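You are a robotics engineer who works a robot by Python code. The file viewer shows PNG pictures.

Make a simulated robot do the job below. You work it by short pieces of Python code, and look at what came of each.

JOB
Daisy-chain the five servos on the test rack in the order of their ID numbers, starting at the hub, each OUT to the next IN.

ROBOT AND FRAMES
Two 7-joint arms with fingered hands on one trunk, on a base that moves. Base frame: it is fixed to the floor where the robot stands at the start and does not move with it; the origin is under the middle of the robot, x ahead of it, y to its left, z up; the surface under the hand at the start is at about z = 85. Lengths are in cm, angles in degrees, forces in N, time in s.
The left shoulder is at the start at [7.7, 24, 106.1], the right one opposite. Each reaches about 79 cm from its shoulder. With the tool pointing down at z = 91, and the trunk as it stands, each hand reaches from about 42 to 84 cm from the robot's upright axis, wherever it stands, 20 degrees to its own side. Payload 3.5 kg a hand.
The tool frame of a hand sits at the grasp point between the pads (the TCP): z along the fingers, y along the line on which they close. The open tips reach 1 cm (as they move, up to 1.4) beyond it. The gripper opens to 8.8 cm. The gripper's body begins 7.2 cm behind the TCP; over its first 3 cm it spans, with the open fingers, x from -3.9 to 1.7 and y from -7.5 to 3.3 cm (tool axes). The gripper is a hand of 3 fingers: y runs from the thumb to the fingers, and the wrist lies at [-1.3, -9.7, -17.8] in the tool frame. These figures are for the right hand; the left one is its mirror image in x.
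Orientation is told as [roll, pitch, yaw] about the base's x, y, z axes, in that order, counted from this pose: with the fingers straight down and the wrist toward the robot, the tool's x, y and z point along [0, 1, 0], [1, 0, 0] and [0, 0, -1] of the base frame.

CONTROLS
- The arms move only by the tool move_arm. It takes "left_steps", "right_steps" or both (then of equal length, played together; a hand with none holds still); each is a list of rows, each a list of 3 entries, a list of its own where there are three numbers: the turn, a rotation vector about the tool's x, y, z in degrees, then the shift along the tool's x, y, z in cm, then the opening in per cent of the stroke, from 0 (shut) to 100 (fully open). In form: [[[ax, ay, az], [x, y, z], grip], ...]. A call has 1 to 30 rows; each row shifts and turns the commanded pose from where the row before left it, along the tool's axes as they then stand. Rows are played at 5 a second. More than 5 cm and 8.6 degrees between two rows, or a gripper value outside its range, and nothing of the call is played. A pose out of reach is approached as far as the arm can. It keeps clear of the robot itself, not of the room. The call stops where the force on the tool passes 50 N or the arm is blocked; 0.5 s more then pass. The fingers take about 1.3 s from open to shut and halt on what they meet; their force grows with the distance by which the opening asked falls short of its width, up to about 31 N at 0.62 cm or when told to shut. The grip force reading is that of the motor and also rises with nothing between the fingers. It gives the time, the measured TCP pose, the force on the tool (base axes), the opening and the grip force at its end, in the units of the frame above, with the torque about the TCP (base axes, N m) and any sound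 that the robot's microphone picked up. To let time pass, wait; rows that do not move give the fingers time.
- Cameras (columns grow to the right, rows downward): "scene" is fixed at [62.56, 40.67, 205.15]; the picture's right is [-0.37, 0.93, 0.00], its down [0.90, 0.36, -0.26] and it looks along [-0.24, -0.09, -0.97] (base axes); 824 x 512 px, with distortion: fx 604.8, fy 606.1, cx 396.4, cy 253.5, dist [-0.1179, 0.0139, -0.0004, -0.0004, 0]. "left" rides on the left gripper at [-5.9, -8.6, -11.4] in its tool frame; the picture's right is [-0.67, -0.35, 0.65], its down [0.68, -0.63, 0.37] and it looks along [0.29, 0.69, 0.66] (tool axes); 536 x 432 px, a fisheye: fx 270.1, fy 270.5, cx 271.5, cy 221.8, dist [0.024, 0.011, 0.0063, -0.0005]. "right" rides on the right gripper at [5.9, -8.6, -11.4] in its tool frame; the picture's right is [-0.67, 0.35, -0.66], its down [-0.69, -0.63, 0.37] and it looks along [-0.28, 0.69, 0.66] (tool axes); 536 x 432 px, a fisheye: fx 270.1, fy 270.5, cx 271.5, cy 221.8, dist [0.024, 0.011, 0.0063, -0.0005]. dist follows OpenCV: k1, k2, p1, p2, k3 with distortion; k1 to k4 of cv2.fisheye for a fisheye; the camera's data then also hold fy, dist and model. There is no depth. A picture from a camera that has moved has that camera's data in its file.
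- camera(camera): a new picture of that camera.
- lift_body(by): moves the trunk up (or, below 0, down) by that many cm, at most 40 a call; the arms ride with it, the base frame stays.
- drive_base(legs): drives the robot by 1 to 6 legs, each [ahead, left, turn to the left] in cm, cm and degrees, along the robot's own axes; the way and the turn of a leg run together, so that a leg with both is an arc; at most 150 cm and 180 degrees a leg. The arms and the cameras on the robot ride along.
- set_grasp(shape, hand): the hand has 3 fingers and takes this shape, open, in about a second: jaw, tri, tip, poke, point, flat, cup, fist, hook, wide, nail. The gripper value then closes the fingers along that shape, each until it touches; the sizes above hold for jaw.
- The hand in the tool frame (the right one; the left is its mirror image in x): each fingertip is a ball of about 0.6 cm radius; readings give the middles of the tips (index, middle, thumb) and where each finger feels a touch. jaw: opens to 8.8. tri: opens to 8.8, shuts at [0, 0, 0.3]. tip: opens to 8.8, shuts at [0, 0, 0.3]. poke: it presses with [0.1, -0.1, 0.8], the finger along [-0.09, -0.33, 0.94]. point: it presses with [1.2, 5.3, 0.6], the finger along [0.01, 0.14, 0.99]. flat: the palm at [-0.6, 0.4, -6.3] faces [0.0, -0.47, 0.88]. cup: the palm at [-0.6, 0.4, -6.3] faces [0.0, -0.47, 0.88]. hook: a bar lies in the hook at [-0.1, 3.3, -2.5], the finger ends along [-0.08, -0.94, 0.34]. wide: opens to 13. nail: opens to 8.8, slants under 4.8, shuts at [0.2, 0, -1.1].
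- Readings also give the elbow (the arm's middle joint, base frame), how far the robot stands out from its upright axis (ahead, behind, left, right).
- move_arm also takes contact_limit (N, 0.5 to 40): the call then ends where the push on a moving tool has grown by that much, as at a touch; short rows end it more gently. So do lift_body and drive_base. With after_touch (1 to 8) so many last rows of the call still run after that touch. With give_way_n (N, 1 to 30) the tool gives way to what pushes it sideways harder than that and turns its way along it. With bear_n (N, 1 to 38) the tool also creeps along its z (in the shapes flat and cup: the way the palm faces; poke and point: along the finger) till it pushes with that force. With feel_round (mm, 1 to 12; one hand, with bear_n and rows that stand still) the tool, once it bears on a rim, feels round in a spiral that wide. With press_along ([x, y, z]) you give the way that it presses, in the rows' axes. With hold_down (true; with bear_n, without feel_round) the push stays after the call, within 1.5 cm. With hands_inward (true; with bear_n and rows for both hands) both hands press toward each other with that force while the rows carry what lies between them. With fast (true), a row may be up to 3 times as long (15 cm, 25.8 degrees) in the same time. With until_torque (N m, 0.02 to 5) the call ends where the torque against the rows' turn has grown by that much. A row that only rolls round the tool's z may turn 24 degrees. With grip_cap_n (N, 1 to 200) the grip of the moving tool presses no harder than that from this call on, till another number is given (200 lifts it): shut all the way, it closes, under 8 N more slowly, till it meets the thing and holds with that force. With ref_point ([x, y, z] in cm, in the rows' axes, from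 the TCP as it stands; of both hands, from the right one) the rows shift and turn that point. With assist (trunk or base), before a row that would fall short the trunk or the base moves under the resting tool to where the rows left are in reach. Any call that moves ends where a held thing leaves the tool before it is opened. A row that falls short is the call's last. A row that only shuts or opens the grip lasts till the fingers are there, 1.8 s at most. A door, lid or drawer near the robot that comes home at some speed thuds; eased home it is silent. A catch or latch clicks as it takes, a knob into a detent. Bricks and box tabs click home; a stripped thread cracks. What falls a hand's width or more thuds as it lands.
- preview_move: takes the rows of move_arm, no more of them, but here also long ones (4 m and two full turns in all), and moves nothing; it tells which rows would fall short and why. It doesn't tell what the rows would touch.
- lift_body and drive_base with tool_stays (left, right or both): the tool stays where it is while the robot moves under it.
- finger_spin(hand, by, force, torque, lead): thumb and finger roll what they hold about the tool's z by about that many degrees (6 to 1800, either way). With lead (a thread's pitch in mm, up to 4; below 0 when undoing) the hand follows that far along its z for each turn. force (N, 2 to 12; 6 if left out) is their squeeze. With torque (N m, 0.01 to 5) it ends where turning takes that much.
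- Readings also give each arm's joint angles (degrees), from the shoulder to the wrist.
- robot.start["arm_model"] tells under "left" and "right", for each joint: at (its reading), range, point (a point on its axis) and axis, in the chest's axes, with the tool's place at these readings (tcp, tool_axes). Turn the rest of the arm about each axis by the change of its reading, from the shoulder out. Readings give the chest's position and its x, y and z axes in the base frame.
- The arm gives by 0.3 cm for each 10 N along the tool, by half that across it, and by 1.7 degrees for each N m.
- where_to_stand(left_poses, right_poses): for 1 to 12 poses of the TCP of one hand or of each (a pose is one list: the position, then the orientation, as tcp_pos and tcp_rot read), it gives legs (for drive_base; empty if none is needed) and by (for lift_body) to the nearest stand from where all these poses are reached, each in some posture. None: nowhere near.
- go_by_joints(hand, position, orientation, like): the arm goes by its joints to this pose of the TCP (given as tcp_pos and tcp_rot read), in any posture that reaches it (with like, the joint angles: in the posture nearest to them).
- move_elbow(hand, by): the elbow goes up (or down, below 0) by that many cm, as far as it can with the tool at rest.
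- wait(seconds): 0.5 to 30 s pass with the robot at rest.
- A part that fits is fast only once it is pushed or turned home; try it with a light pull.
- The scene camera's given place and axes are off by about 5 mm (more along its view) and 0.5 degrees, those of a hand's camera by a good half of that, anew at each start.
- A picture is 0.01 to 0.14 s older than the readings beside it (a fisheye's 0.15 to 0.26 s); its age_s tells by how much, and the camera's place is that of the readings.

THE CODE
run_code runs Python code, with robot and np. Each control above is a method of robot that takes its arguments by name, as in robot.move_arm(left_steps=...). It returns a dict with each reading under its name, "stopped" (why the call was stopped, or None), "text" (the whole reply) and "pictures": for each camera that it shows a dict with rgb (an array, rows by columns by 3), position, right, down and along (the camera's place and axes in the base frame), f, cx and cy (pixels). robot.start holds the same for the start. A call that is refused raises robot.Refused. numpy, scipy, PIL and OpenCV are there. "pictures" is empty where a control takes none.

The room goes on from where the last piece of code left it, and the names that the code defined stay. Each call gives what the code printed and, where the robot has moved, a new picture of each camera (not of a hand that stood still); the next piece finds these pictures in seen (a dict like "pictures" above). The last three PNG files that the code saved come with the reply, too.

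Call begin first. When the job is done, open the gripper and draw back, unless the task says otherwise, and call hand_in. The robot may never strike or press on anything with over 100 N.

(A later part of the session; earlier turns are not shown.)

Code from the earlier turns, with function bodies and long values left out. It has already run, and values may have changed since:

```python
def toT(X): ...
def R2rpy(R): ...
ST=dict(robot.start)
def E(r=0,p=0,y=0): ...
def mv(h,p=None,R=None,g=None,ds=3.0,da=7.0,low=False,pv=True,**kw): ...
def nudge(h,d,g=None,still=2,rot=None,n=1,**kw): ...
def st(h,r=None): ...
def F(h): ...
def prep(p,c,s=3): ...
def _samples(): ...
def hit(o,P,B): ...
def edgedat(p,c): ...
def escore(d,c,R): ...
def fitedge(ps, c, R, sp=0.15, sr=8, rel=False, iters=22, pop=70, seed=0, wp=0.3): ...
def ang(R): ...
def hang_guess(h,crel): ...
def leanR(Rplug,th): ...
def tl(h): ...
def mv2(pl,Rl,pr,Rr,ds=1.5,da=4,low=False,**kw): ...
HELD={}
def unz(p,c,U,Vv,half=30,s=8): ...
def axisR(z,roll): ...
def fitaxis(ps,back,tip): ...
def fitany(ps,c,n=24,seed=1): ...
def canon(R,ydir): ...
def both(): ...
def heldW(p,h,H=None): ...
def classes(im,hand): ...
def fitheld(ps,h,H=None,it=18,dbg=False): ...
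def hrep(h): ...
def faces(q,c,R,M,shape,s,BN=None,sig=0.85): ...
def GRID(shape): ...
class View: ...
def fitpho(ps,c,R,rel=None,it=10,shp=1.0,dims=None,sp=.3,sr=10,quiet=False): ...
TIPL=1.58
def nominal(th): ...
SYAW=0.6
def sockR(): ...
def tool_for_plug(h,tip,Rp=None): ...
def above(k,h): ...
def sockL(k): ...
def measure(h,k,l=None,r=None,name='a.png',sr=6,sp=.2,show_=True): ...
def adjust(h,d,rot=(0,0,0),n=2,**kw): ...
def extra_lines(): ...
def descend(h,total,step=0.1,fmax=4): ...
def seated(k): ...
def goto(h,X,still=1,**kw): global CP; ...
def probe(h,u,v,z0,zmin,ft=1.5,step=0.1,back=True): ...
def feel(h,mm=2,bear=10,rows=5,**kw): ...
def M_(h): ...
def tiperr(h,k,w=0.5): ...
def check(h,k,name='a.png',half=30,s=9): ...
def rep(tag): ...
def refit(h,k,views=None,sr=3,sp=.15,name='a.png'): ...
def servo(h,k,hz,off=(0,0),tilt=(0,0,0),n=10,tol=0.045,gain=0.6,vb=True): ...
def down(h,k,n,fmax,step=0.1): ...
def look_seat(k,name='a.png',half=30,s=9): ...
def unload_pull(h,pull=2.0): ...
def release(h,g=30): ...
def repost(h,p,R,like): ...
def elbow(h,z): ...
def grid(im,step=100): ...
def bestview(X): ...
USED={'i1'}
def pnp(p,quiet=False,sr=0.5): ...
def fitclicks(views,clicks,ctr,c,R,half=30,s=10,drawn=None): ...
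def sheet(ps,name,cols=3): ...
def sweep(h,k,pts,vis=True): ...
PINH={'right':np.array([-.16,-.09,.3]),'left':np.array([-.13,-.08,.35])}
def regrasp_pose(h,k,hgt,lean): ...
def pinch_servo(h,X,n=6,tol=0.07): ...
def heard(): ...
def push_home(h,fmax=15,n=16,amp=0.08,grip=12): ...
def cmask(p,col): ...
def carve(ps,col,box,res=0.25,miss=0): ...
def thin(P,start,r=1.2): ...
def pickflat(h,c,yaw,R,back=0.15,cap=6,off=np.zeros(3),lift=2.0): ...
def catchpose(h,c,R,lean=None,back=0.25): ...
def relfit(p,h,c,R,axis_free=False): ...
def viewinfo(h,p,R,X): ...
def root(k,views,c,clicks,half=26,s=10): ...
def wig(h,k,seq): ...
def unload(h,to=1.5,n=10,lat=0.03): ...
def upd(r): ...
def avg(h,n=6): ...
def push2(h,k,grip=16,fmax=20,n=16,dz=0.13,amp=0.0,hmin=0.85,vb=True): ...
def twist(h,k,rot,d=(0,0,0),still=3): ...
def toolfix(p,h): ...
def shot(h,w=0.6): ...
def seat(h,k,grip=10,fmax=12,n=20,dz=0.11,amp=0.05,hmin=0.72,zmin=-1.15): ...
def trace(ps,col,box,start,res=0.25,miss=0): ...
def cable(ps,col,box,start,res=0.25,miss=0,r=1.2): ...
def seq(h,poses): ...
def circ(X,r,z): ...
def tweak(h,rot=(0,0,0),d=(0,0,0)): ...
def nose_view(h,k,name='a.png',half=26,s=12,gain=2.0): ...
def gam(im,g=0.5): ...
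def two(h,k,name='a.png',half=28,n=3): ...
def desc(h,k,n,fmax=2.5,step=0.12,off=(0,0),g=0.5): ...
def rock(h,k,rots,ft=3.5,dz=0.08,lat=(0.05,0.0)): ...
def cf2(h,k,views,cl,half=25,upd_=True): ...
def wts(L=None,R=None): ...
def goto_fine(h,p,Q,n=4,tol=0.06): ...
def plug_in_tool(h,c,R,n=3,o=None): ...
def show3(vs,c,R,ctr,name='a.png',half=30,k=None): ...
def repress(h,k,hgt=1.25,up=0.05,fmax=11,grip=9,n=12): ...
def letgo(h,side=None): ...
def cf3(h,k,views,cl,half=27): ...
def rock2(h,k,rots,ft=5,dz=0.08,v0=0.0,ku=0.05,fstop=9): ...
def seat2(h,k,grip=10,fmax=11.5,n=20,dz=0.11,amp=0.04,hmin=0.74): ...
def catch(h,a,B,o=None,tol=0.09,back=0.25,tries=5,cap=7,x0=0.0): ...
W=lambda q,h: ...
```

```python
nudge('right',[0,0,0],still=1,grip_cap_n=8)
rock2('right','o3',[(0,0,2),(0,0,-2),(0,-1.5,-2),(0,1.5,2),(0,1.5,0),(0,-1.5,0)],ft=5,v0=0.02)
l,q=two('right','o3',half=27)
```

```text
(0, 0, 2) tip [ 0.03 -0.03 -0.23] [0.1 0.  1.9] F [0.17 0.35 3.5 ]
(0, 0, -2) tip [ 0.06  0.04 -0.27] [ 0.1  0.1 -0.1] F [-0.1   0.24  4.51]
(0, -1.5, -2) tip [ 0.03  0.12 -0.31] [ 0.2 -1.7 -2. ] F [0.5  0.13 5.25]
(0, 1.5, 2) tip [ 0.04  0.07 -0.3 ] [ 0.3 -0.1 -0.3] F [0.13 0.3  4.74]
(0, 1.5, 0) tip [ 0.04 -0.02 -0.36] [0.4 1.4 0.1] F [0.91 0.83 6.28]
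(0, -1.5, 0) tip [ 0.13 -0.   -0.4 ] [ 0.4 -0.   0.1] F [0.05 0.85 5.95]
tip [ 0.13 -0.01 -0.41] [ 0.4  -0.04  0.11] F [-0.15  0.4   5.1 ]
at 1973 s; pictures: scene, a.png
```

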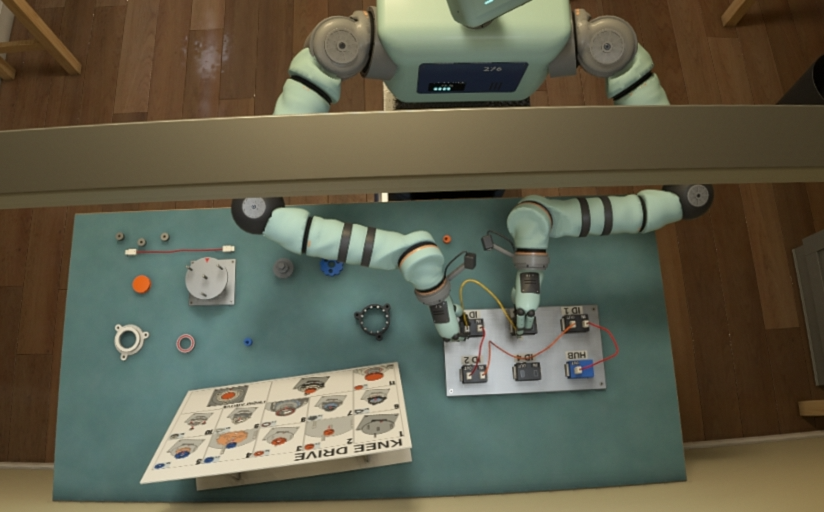

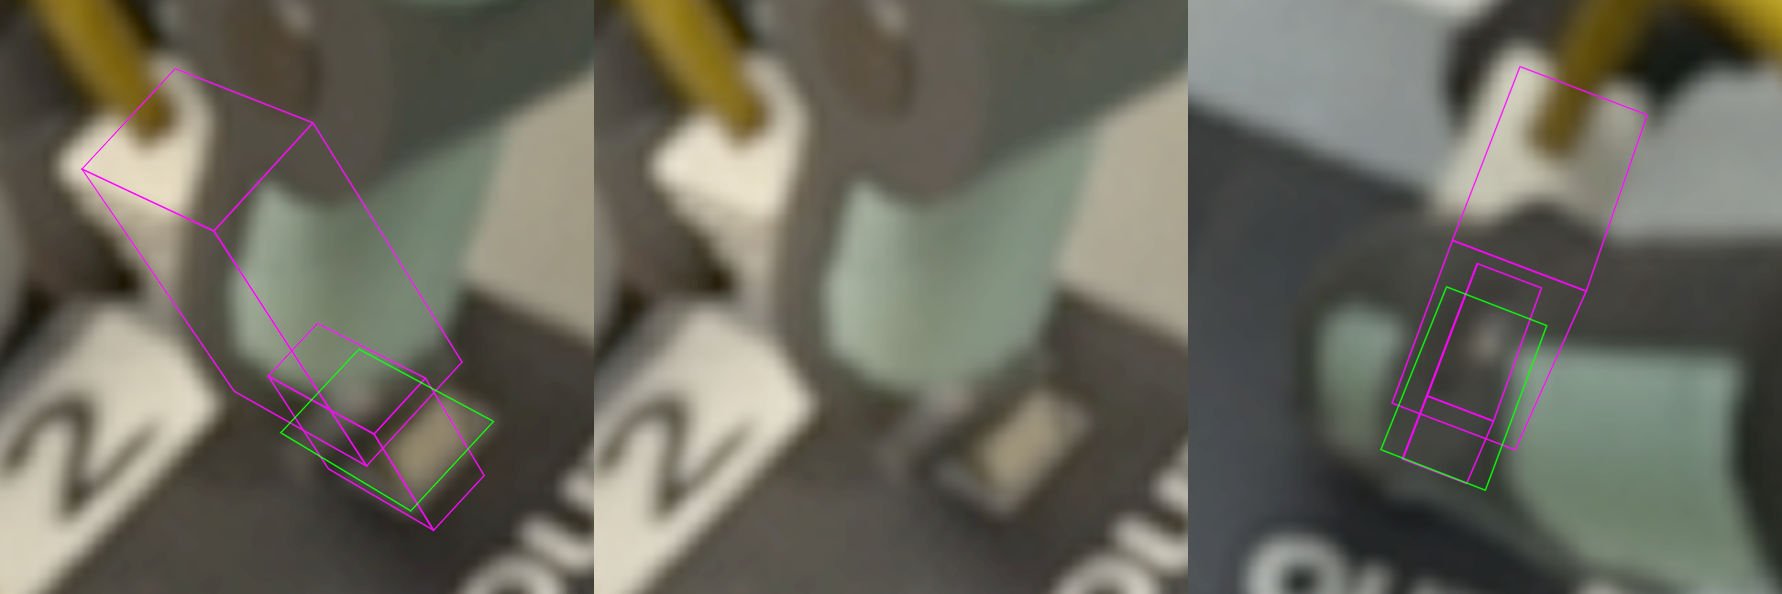

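```python
tweak('right',d=(0,0,0.12)); USED.add('o3')
print(seat2('right','o3'))
l,q=look_seat('o3',half=28,s=10)
```

```text
0 tip [ 0.09  0.   -0.34] pinch h 1.56 F [1.06 0.72 6.36] open 0.51
1 tip [ 0.16  0.06 -0.47] pinch h 1.43 F [-0.28  0.35  7.51] open 0.52
2 tip [ 0.15 -0.03 -0.51] pinch h 1.39 F [-0.52  0.63  8.74] open 0.52
3 tip [ 0.2  -0.01 -0.58] pinch h 1.32 F [-0.53  1.07 10.22] open 0.54
4 tip [ 0.18 -0.04 -0.65] pinch h 1.26 F [-0.08  1.03 10.79] open 0.55
5 tip [ 0.17 -0.01 -0.76] pinch h 1.14 F [-1.    0.8  11.19] open 0.53
*** ['heard: snap']
6 tip [ 0.1  -0.   -0.92] pinch h 0.99 F [-0.62  0.08 10.62] open 0.53
7 tip [ 0.12 -0.01 -0.95] pinch h 0.95 F [-1.25 -0.07 10.88] open 0.54
8 tip [ 0.07 -0.01 -0.98] pinch h 0.92 F [-0.21  0.27 11.25] open 0.54
9 tip [ 0.07 -0.01 -1.06] pinch h 0.84 F [-1.3  -0.31 12.44] open 0.54
True
at 1983 s; pictures: scene, right, a.png
```

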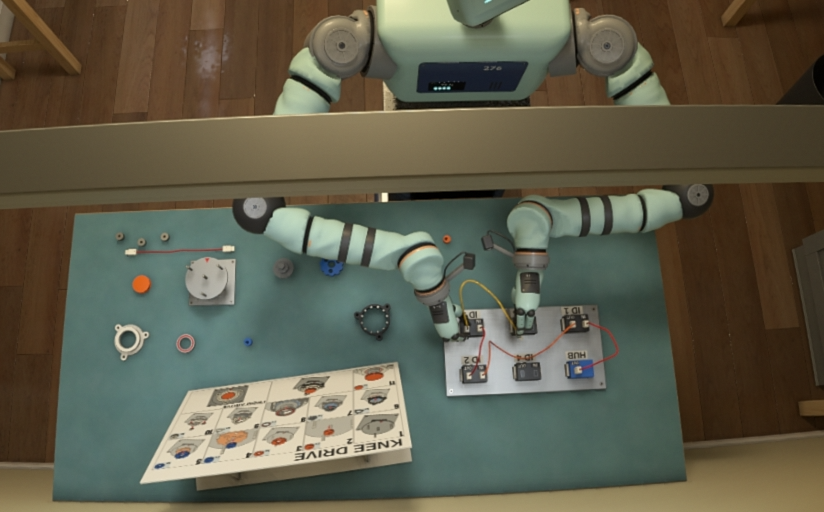

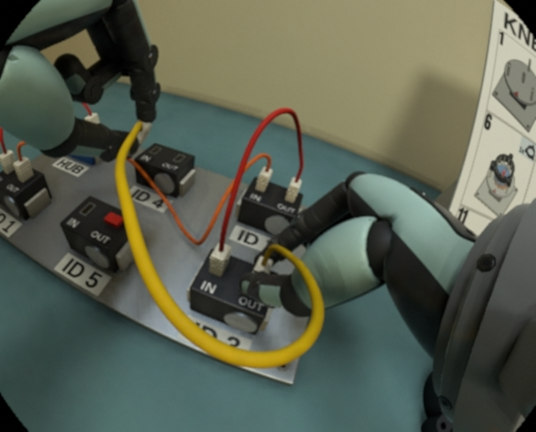

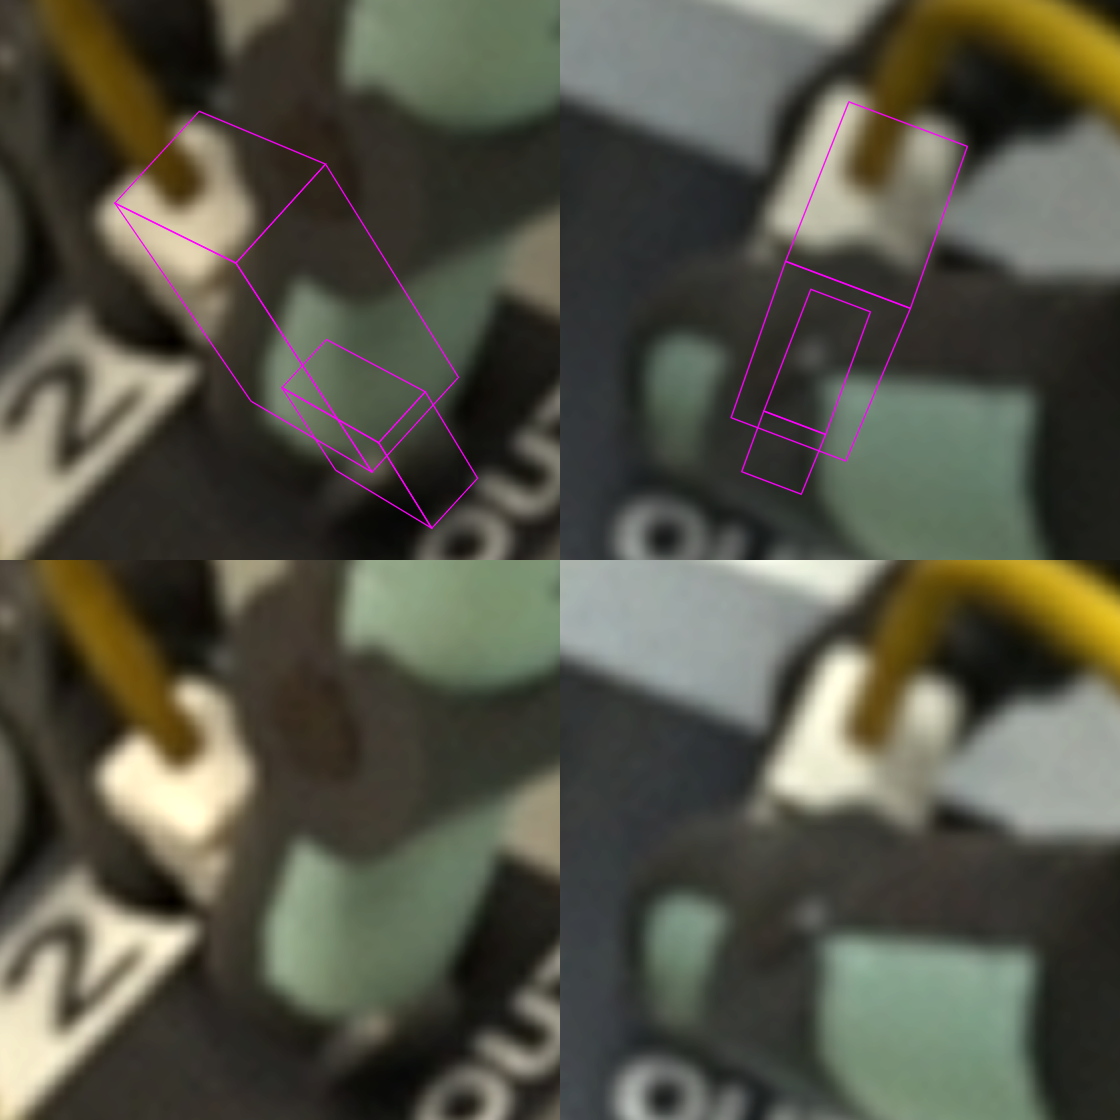

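```python
letgo('right')
l,q=look_seat('o3',half=28,s=10)
```

```text
[-0.83 -0.2   9.73]; [-0.12  0.11  5.93]; [0.07 0.68 2.79]; 
[-0.02  0.2   0.68] 2.65
at 1990 s; pictures: scene, right, a.png
```

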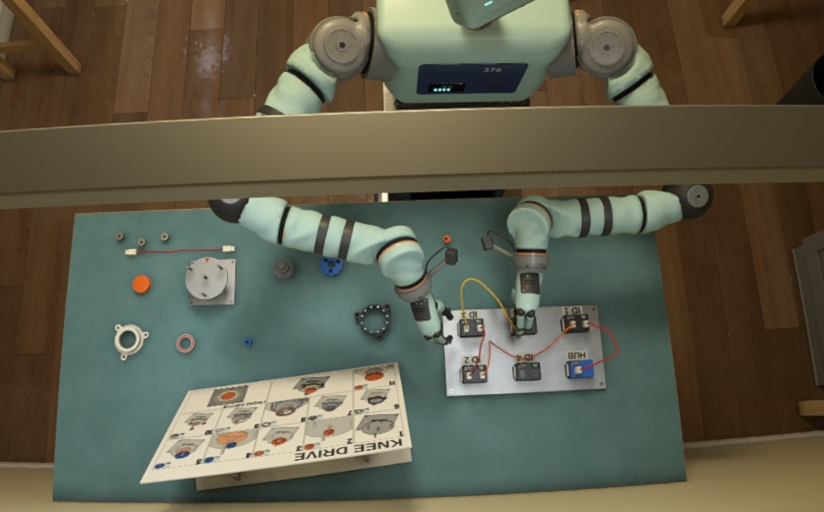

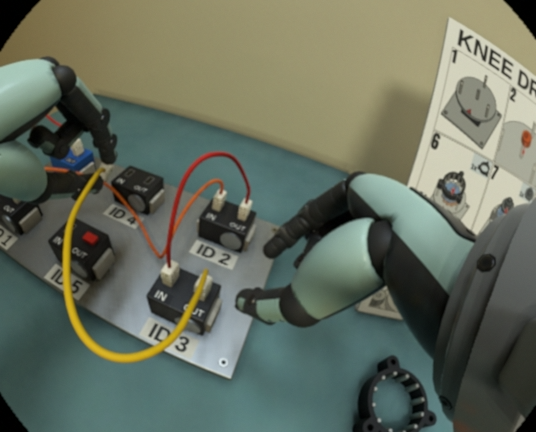

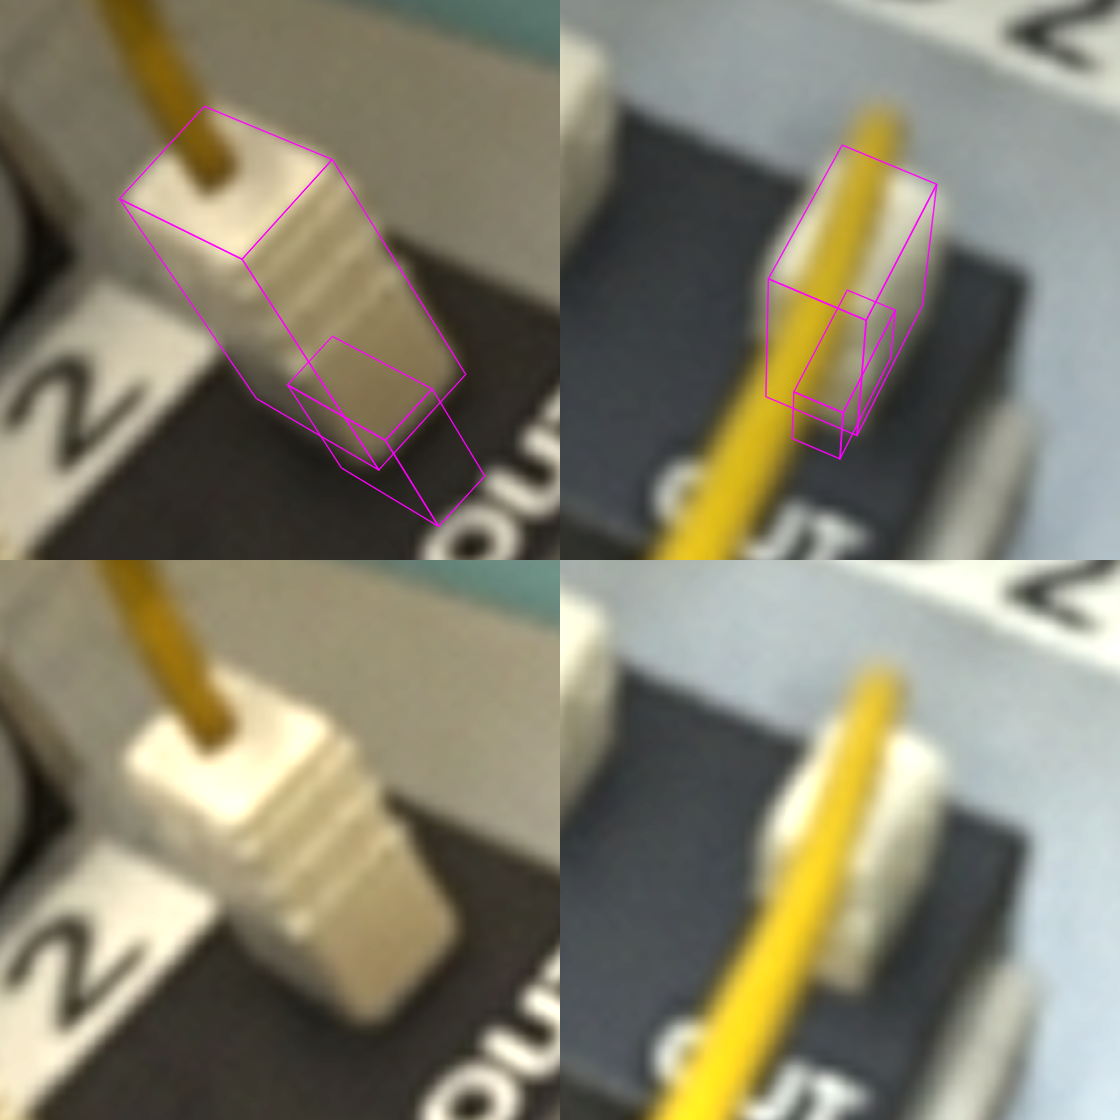

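```python
mv('right',[56,19,99],E(15,-15,15),ds=2)
p_,Q_=tool_for_plug('left',above('i4',3.0)); print(p_,R2rpy(Q_))
mv('left',[64,38,97],E(-18,-18,-2),ds=1.5,da=5)
mv('left',p_+[0,0,1],Q_,ds=1.2,da=5)
print(ST['left_joint angles'],toT(ST['left_elbow'])); st('left')
L1=pnp(shot('left',0.6),True); R1_=pnp(shot('right',0),True); S1=shot('scene',0)
P_=carve([R1_,L1],'yellow',[(48,71),(22,43),(89,104)],0.25); print(len(P_))
C4=thin(P_,above('o3',2),1.5); print(C4.round(1).tolist())
```

```text
[67.74 39.31 93.86] [-33.45   3.55   0.07]
[79.5, 59.8, -73.7, 90.5, 87.7, -42.2, 76.7] [ 37.37  68.97 114.63]
[67.77 39.2  94.84] [-33.4   3.2  -0.3] F [-0.26  0.66  0.1 ] open 0.57 g 7.6 tips [-0.06  0.91  0.39 -0.02 -1.03  0.28] ['left_touch: [[-0.04, 0.66, 0.42], -, [-0.06, -0.59, 0.27]]']
391
[[59.0, 26.7, 93.2], [59.2, 27.6, 94.7], [59.5, 28.5, 96.0], [59.5, 29.2, 97.0], [59.8, 31.0, 98.7], [60.4, 32.2, 100.0], [61.2, 32.9, 100.6], [62.5, 33.5, 100.8], [63.7, 34.2, 100.7], [64.9, 35.2, 100.2], [65.8, 36.0, 99.6], [66.7, 36.9, 98.9], [67.4, 37.7, 97.8], [67.8, 38.3, 96.6], [68.2, 38.5, 95.1], [69.0, 38.4, 93.6], [69.7, 38.3, 92.3], [70.4, 38.1, 91.0], [70.8, 38.1, 90.1]]
at 1996 s; pictures: scene, right, left
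```

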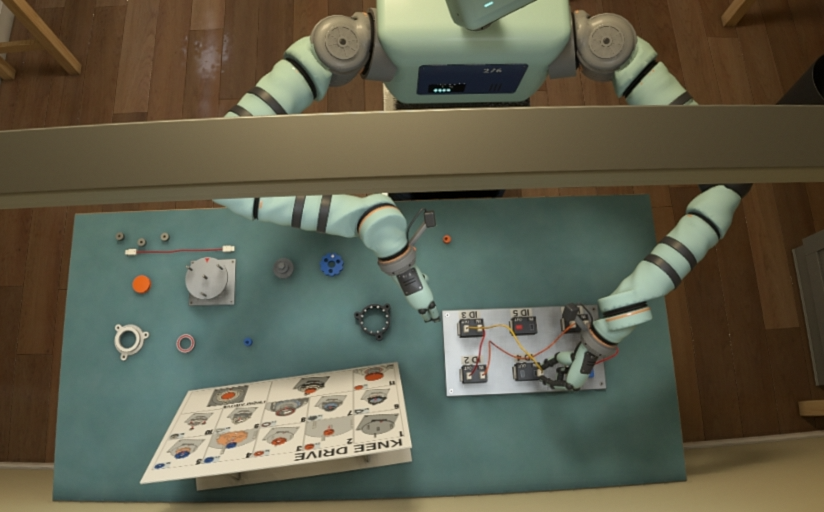

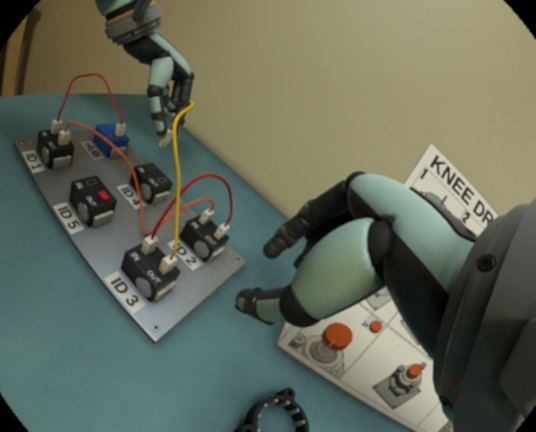

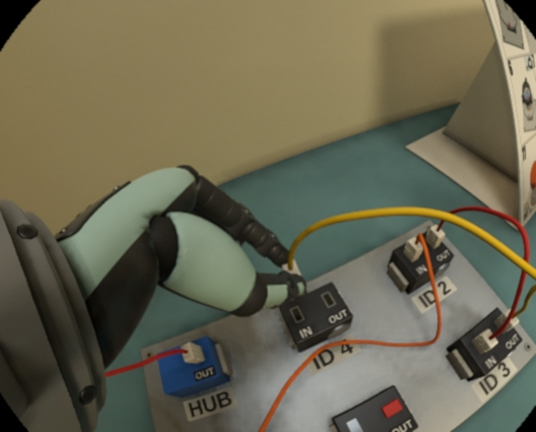

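```python
p_,Q_=tool_for_plug('left',above('i4',1.6))
mv('left',p_,Q_,ds=1,low=True); print(F('left'))
viewinfo('right',[65,21,96.5],E(0,-42,25),above('i4',1)); viewinfo('right',[70,28.5,102.5],E(0,-40,12),above('i4',1))
mv('right',[62,20,98],E(0,-35,22),ds=2,da=6)
mv('right',[65,21,96.5],E(0,-42,25),ds=1.5,da=6)
print(ST['right_joint angles'],toT(ST['right_elbow']))
upd(robot.wait(seconds=0.8))
a1=pnp(avg('right',4),True)
mv('right',[66,22,103],E(0,-40,18),ds=2,da=6)
mv('right',[70,28.5,102.5],E(0,-40,12),ds=1.5,da=6)
print(ST['right_joint angles'],toT(ST['right_elbow']))
upd(robot.wait(seconds=0.8))
a2=pnp(avg('right',4),True)
a3=pnp(avg('left',3),True)
t,Q=toolfix(a3,'left'); cg,Rg=t+Q@HELD['left'][0],Q@HELD['left'][1]
print(cg+TIPL*Rg[:,2]-above('i4',0),ang(Rg))
c2,R2=fitpho([a1,a2,a3],cg+[0,-0.1,-0.2],Rg,shp=0.15,sp=.2,sr=6,it=14,quiet=True)
print(c2,ang(R2)-[0,0,SYAW], c2+TIPL*R2[:,2]-above('i4',0))
show3([a1,a2,a3],c2,R2,cg,half=25,k='i4')
```

```text
[ 0.4   0.15 -0.1 ]
cam [49.8 20.4 99.2] dist 27.5 px [ 83. 167.] exit [-0.71  0.22  0.67]
cam [ 55.2  31.4 105.7] dist 21.7 px [ 23. 284.] exit [-0.62  0.38  0.68]
[70.3, 54.1, -74.6, 112.1, 4.2, -55.3, 108.6] [ 37.36 -14.45 109.09]
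[83.7, 35.1, -72.1, 96.3, 27.0, -77.7, 108.2] [ 42.57  -3.89 111.52]
pnp right ['o4'] [ 0.    0.08  0.02  0.03  0.   -0.01] rms 0.02
[0.01 0.18 1.65] [0.18 0.2  0.85]
[67.72 39.02 91.52] [ 2.52  4.58 -0.83] [0.02 0.05 1.33]
at 2005 s; pictures: scene, right, left, a.png
```

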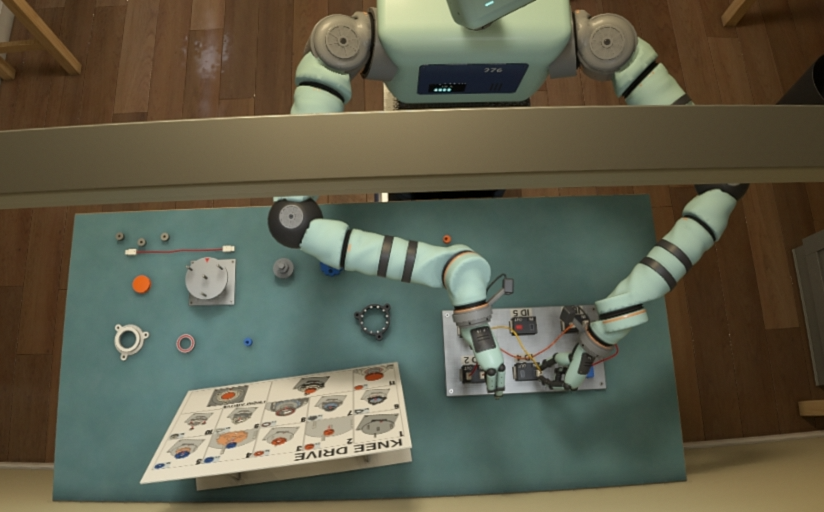

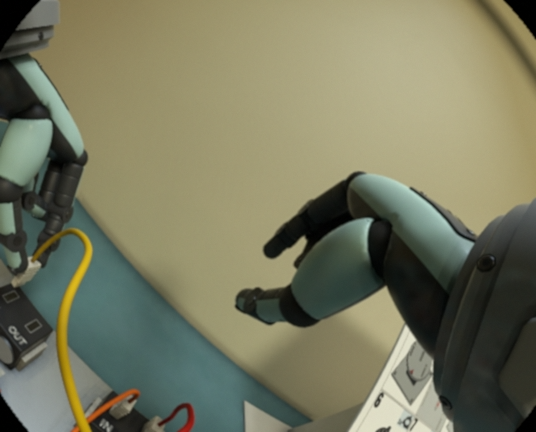

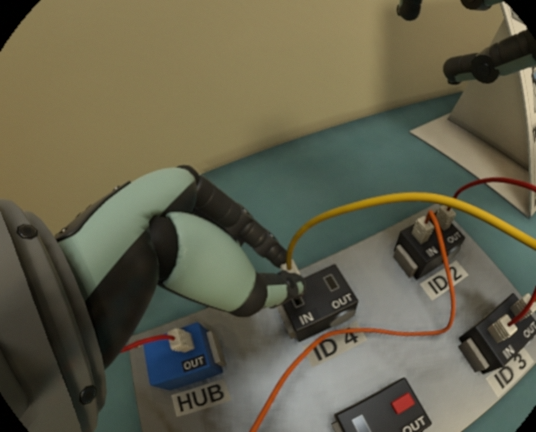

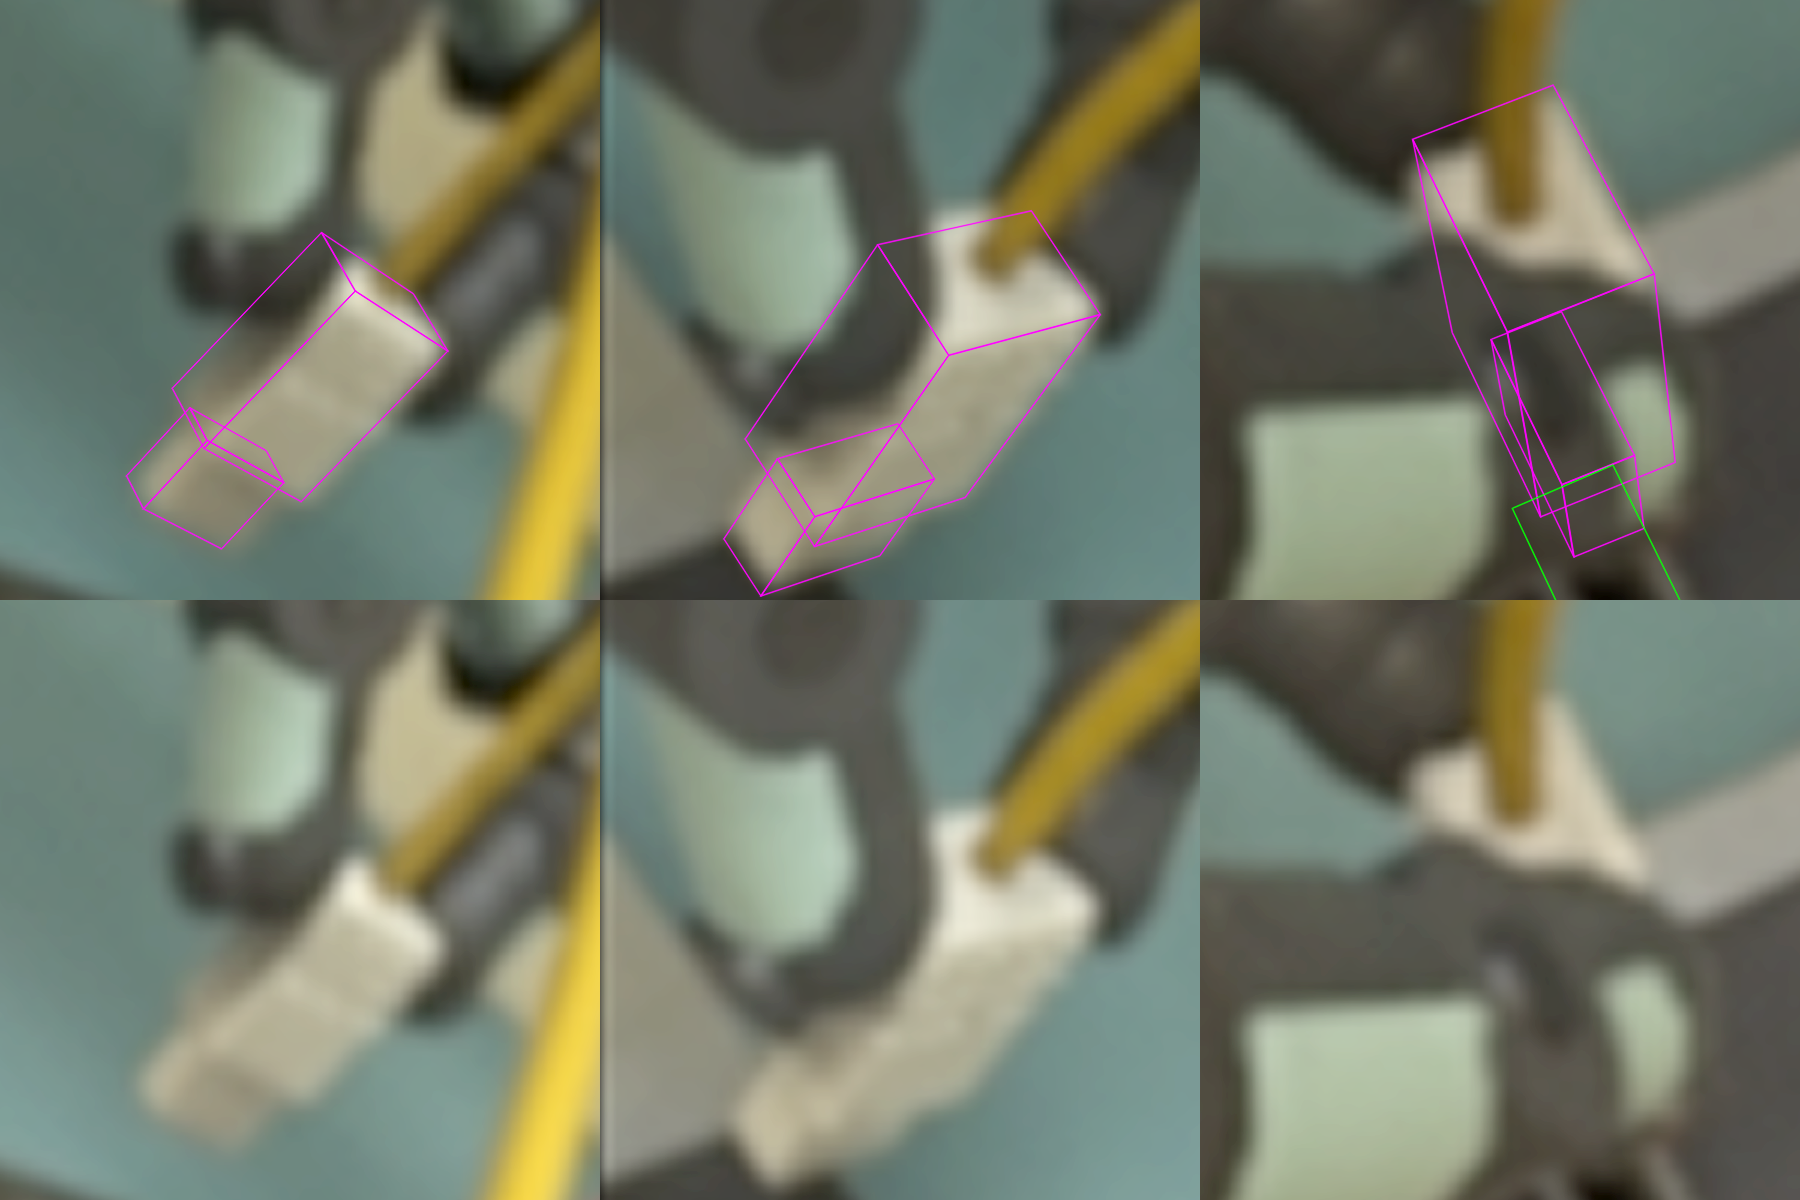

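```python
t,Q=toolfix(a3,'left'); HELD['left']=(Q.T@(c2+[0.04,0,0]-t),Q.T@R2); hrep('left'); print('pinch in plug',R2.T@(t+Q@PINH['left']-c2))
for p_,R_ in (([70,31,102],E(15,-35,10)),([69,30,101.5],E(10,-32,22)),([69,31,101.5],E(0,-30,25))): viewinfo('right',p_,R_,above('i4',0))
mv('right',[69,30.5,101.8],E(5,-31,24),ds=1.5,da=5)
servo('left','i4',0.9,gain=.8,tol=0.1)
servo('left','i4',0.33,gain=.8,tol=0.05)
r,q=two('left','i4',half=25,n=4)
```

```text
left c [0.16 0.06 1.08] nose [ 0.59 -0.01  0.81] wide [-0.    1.    0.02] tip [1.08 0.04 2.36] tool rpy for plug down [-35.84  -0.8    0.59]
pinch in plug [ 0.2  -0.11 -0.76]
cam [ 55.5  31.2 107.3] dist 23.6 px [ 76. 338.] exit [-0.56  0.17  0.81]
cam [ 54.8  28.4 107.3] dist 25.1 px [ 87. 297.] exit [-0.56  0.14  0.81]
cam [ 54.6  30.8 107.1] dist 24.0 px [ 80. 282.] exit [-0.58  0.28  0.77]
err [0.07 0.04 1.32] ang [ 2.52  4.61 -0.93] F [-0.57 -0.3  -0.3 ]
err [-0.04  0.03  0.97] ang [-0.32  0.34  0.04] F [0.48 0.34 0.5 ]
err [-0.05  0.04  0.97] ang [-0.34  0.34  0.05] F [ 0.1  -0.26  0.6 ]
err [-0.04 -0.1   0.41] ang [-0.35  0.34  0.04] F [0.09 0.94 0.  ]
err [ 0.01 -0.01  0.35] ang [-0.3   0.35  0.06] F [ 1.43  0.03 -0.1 ]
tip [ 0.01 -0.01  0.35] [-0.3   0.35  0.06] F [ 0.06 -0.35  0.7 ]
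at 2012 s; pictures: scene, right, left, a.png
```

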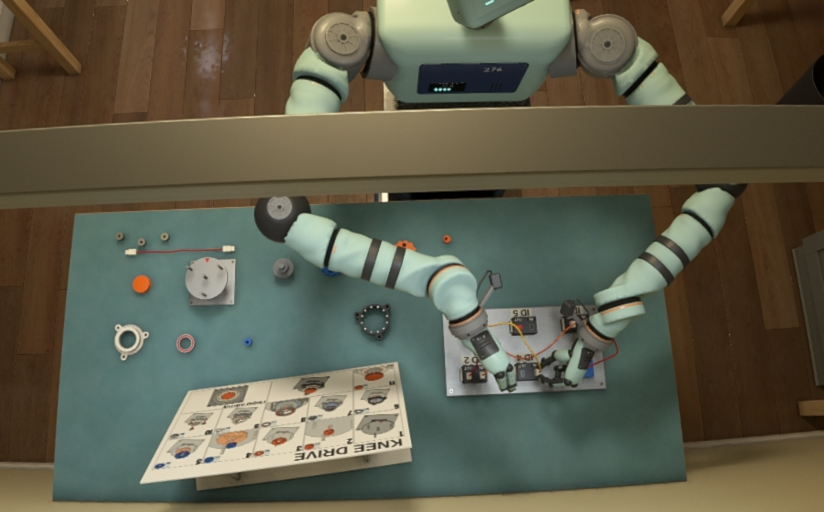

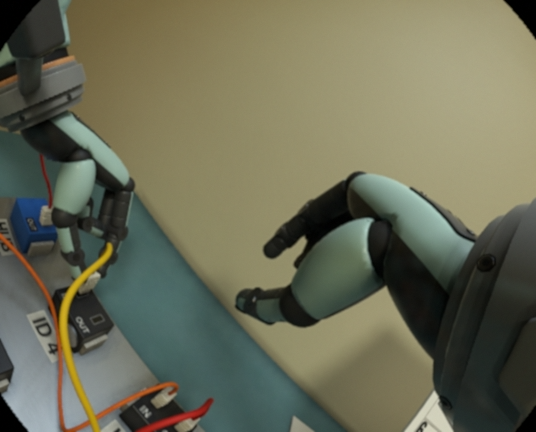

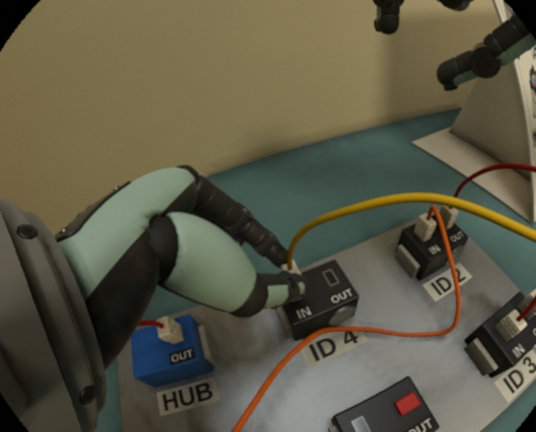

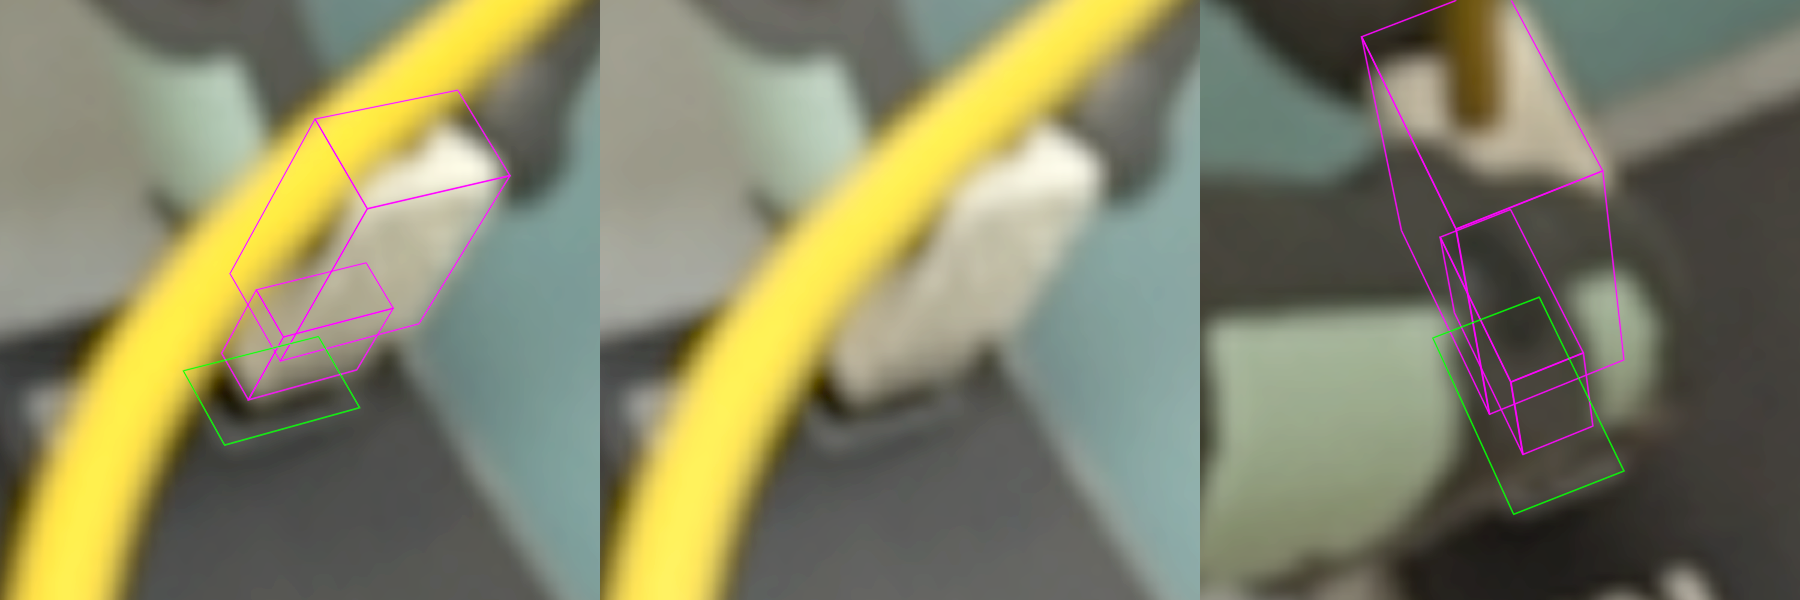

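```python
tweak('left',d=(0.04,-0.02,0))
servo('left','i4',0.15,off=(0,0.05),gain=.8,tol=0.035)
desc('left','i4',8,fmax=1.5,off=(0,0.05),step=0.1,g=0.4)
r,q=two('left','i4',half=25,n=4)
```

```text
err [ 0.05 -0.03  0.35] ang [-0.3   0.35  0.06] F [ 0.61  0.39 -0.1 ]
err [-0.01  0.1   0.24] ang [-0.31  0.4   0.05] F [-0.26 -1.09 -0.8 ]
err [-0.02  0.07  0.11] ang [-0.32  0.36  0.05] F [ 0.63 -0.06 -1.2 ]
tip [0.01 0.05 0.05] F [-0.14 -0.23 -0.2 ]
tip [ 0.05  0.05 -0.  ] F [-0.04  0.19  0.74]
tip [ 0.01  0.09 -0.11] F [0.1  0.14 1.41]
tip [-0.05  0.1  -0.2 ] F [0.39 0.28 2.55]
tip [-0.03  0.1  -0.2 ] [-0.31  0.4   0.08] F [0.2  0.46 3.  ]
at 2021 s; pictures: scene, left, a.png
```

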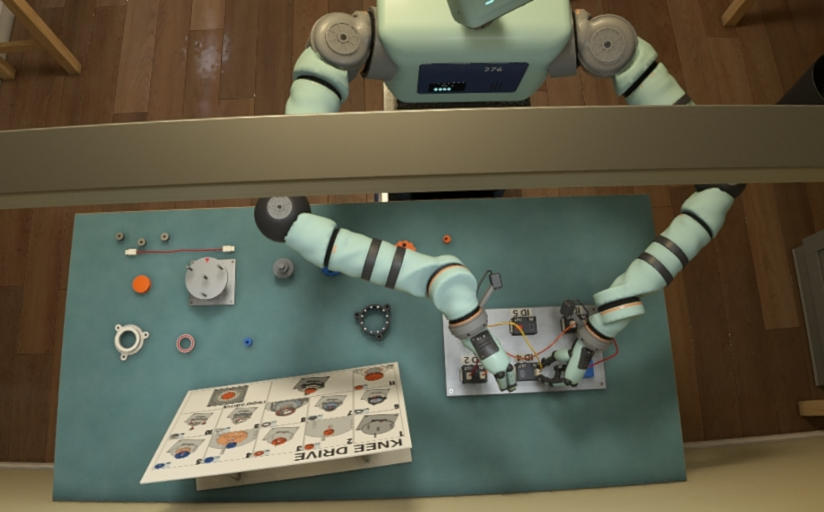

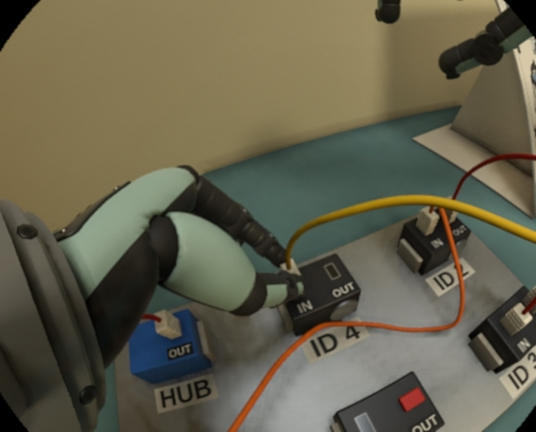

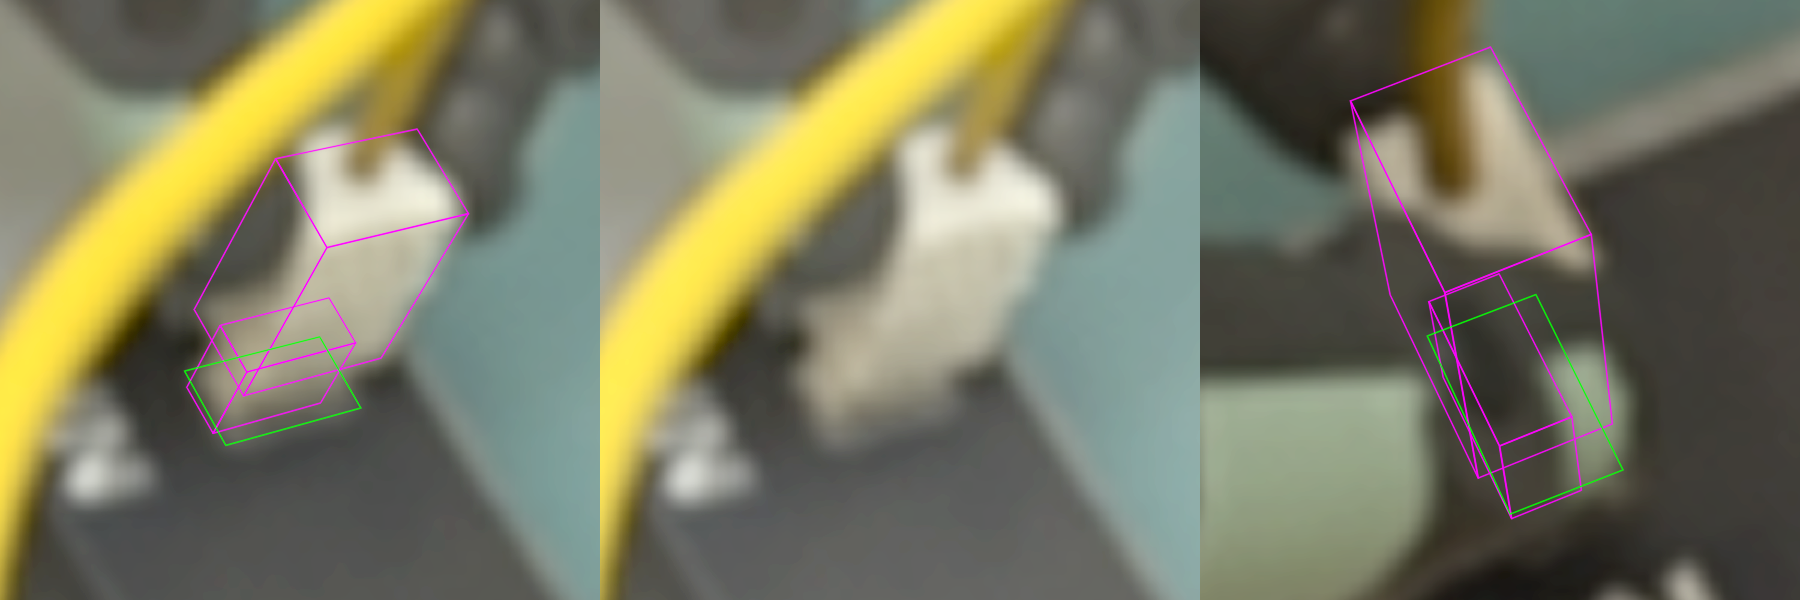

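```python
nudge('left',[0.03,-0.12,0],still=2,grip_cap_n=8)
rock2('left','i4',[(0,0,-2),(0,0,2),(0,-1.5,2),(0,1.5,-2),(0,1.5,0),(0,-1.5,0)],ft=5,v0=-0.04)
r,q=two('left','i4',half=25,n=4)
```

```text
(0, 0, -2) tip [ 0.    0.03 -0.29] [ 0.2  0.4 -1.9] F [-0.27  0.17  3.85]
(0, 0, 2) tip [ 0.05 -0.03 -0.31] [ 0.  -0.1 -0.2] F [-0.32  0.56  3.93]
(0, -1.5, 2) tip [ 0.01 -0.05 -0.35] [-0.2 -1.3  2.1] F [-0.37  0.51  4.13]
(0, 1.5, -2) tip [-0.02 -0.13 -0.42] [-0.2  0.   0.1] F [-0.49  0.31  5.09]
(0, 1.5, 0) tip [-0.03 -0.03 -0.51] [-0.2  1.6  0.2] F [0.54 0.56 5.46]
(0, -1.5, 0) tip [-0.01 -0.08 -0.54] [-0.3  0.1  0.2] F [0.62 0.35 5.87]
tip [-0.01 -0.07 -0.53] [-0.35  0.05  0.17] F [0.69 0.57 5.8 ]
at 2029 s; pictures: scene, left, a.png
```

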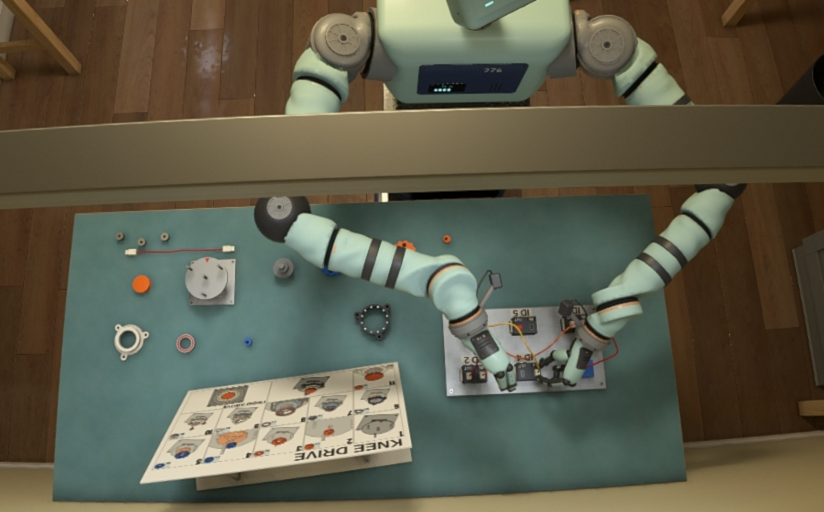

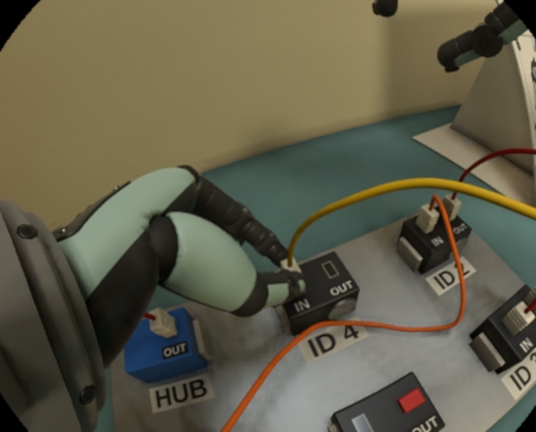

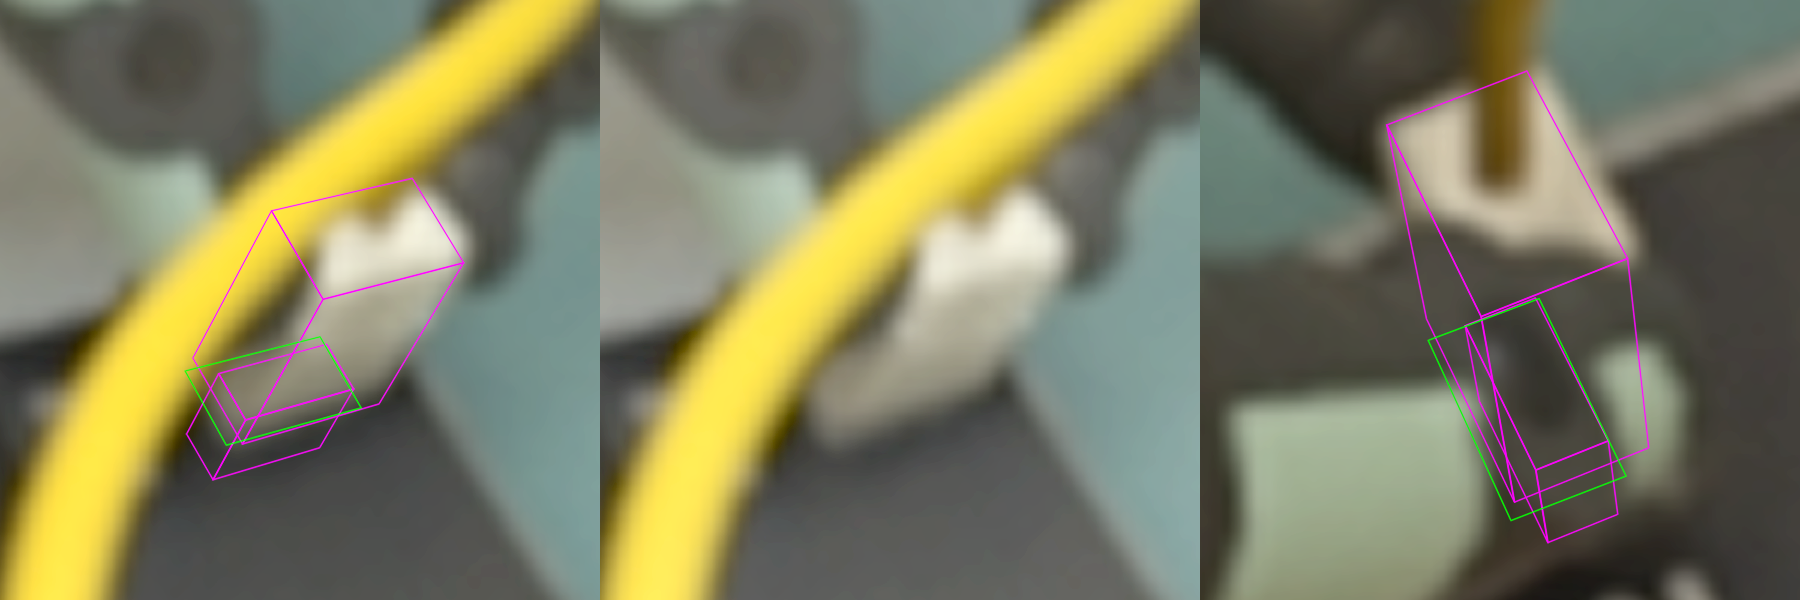

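```python
tweak('left',d=(0,0,0.17)); USED.add('i4')
print(seat2('left','i4'))
l,q=look_seat('i4',half=28,s=10)
```

```text
0 tip [-0.03 -0.05 -0.41] pinch h 1.76 F [-0.44  0.99  6.99] open 0.87
1 tip [-0.02 -0.14 -0.43] pinch h 1.74 F [-0.91  0.71  7.54] open 0.87
2 tip [-0.   -0.13 -0.5 ] pinch h 1.67 F [-0.21  1.13  8.43] open 0.88
3 tip [ 0.02 -0.05 -0.54] pinch h 1.63 F [-0.37  0.52  9.08] open 0.88
4 tip [-0.02 -0.03 -0.67] pinch h 1.5 F [0.4  1.14 8.05] open 0.88
*** ['heard: snap']
5 tip [ 0.06 -0.04 -0.82] pinch h 1.35 F [-0.8   1.28  7.02] open 0.88
6 tip [ 0.01 -0.04 -0.9 ] pinch h 1.27 F [0.4  0.89 8.21] open 0.88
7 tip [ 0.03 -0.08 -0.93] pinch h 1.23 F [-0.03  1.43  9.6 ] open 0.88
8 tip [-0.01 -0.05 -0.98] pinch h 1.19 F [ 1.09  1.57 11.56] open 0.91
True
at 2039 s; pictures: scene, left, a.png
```

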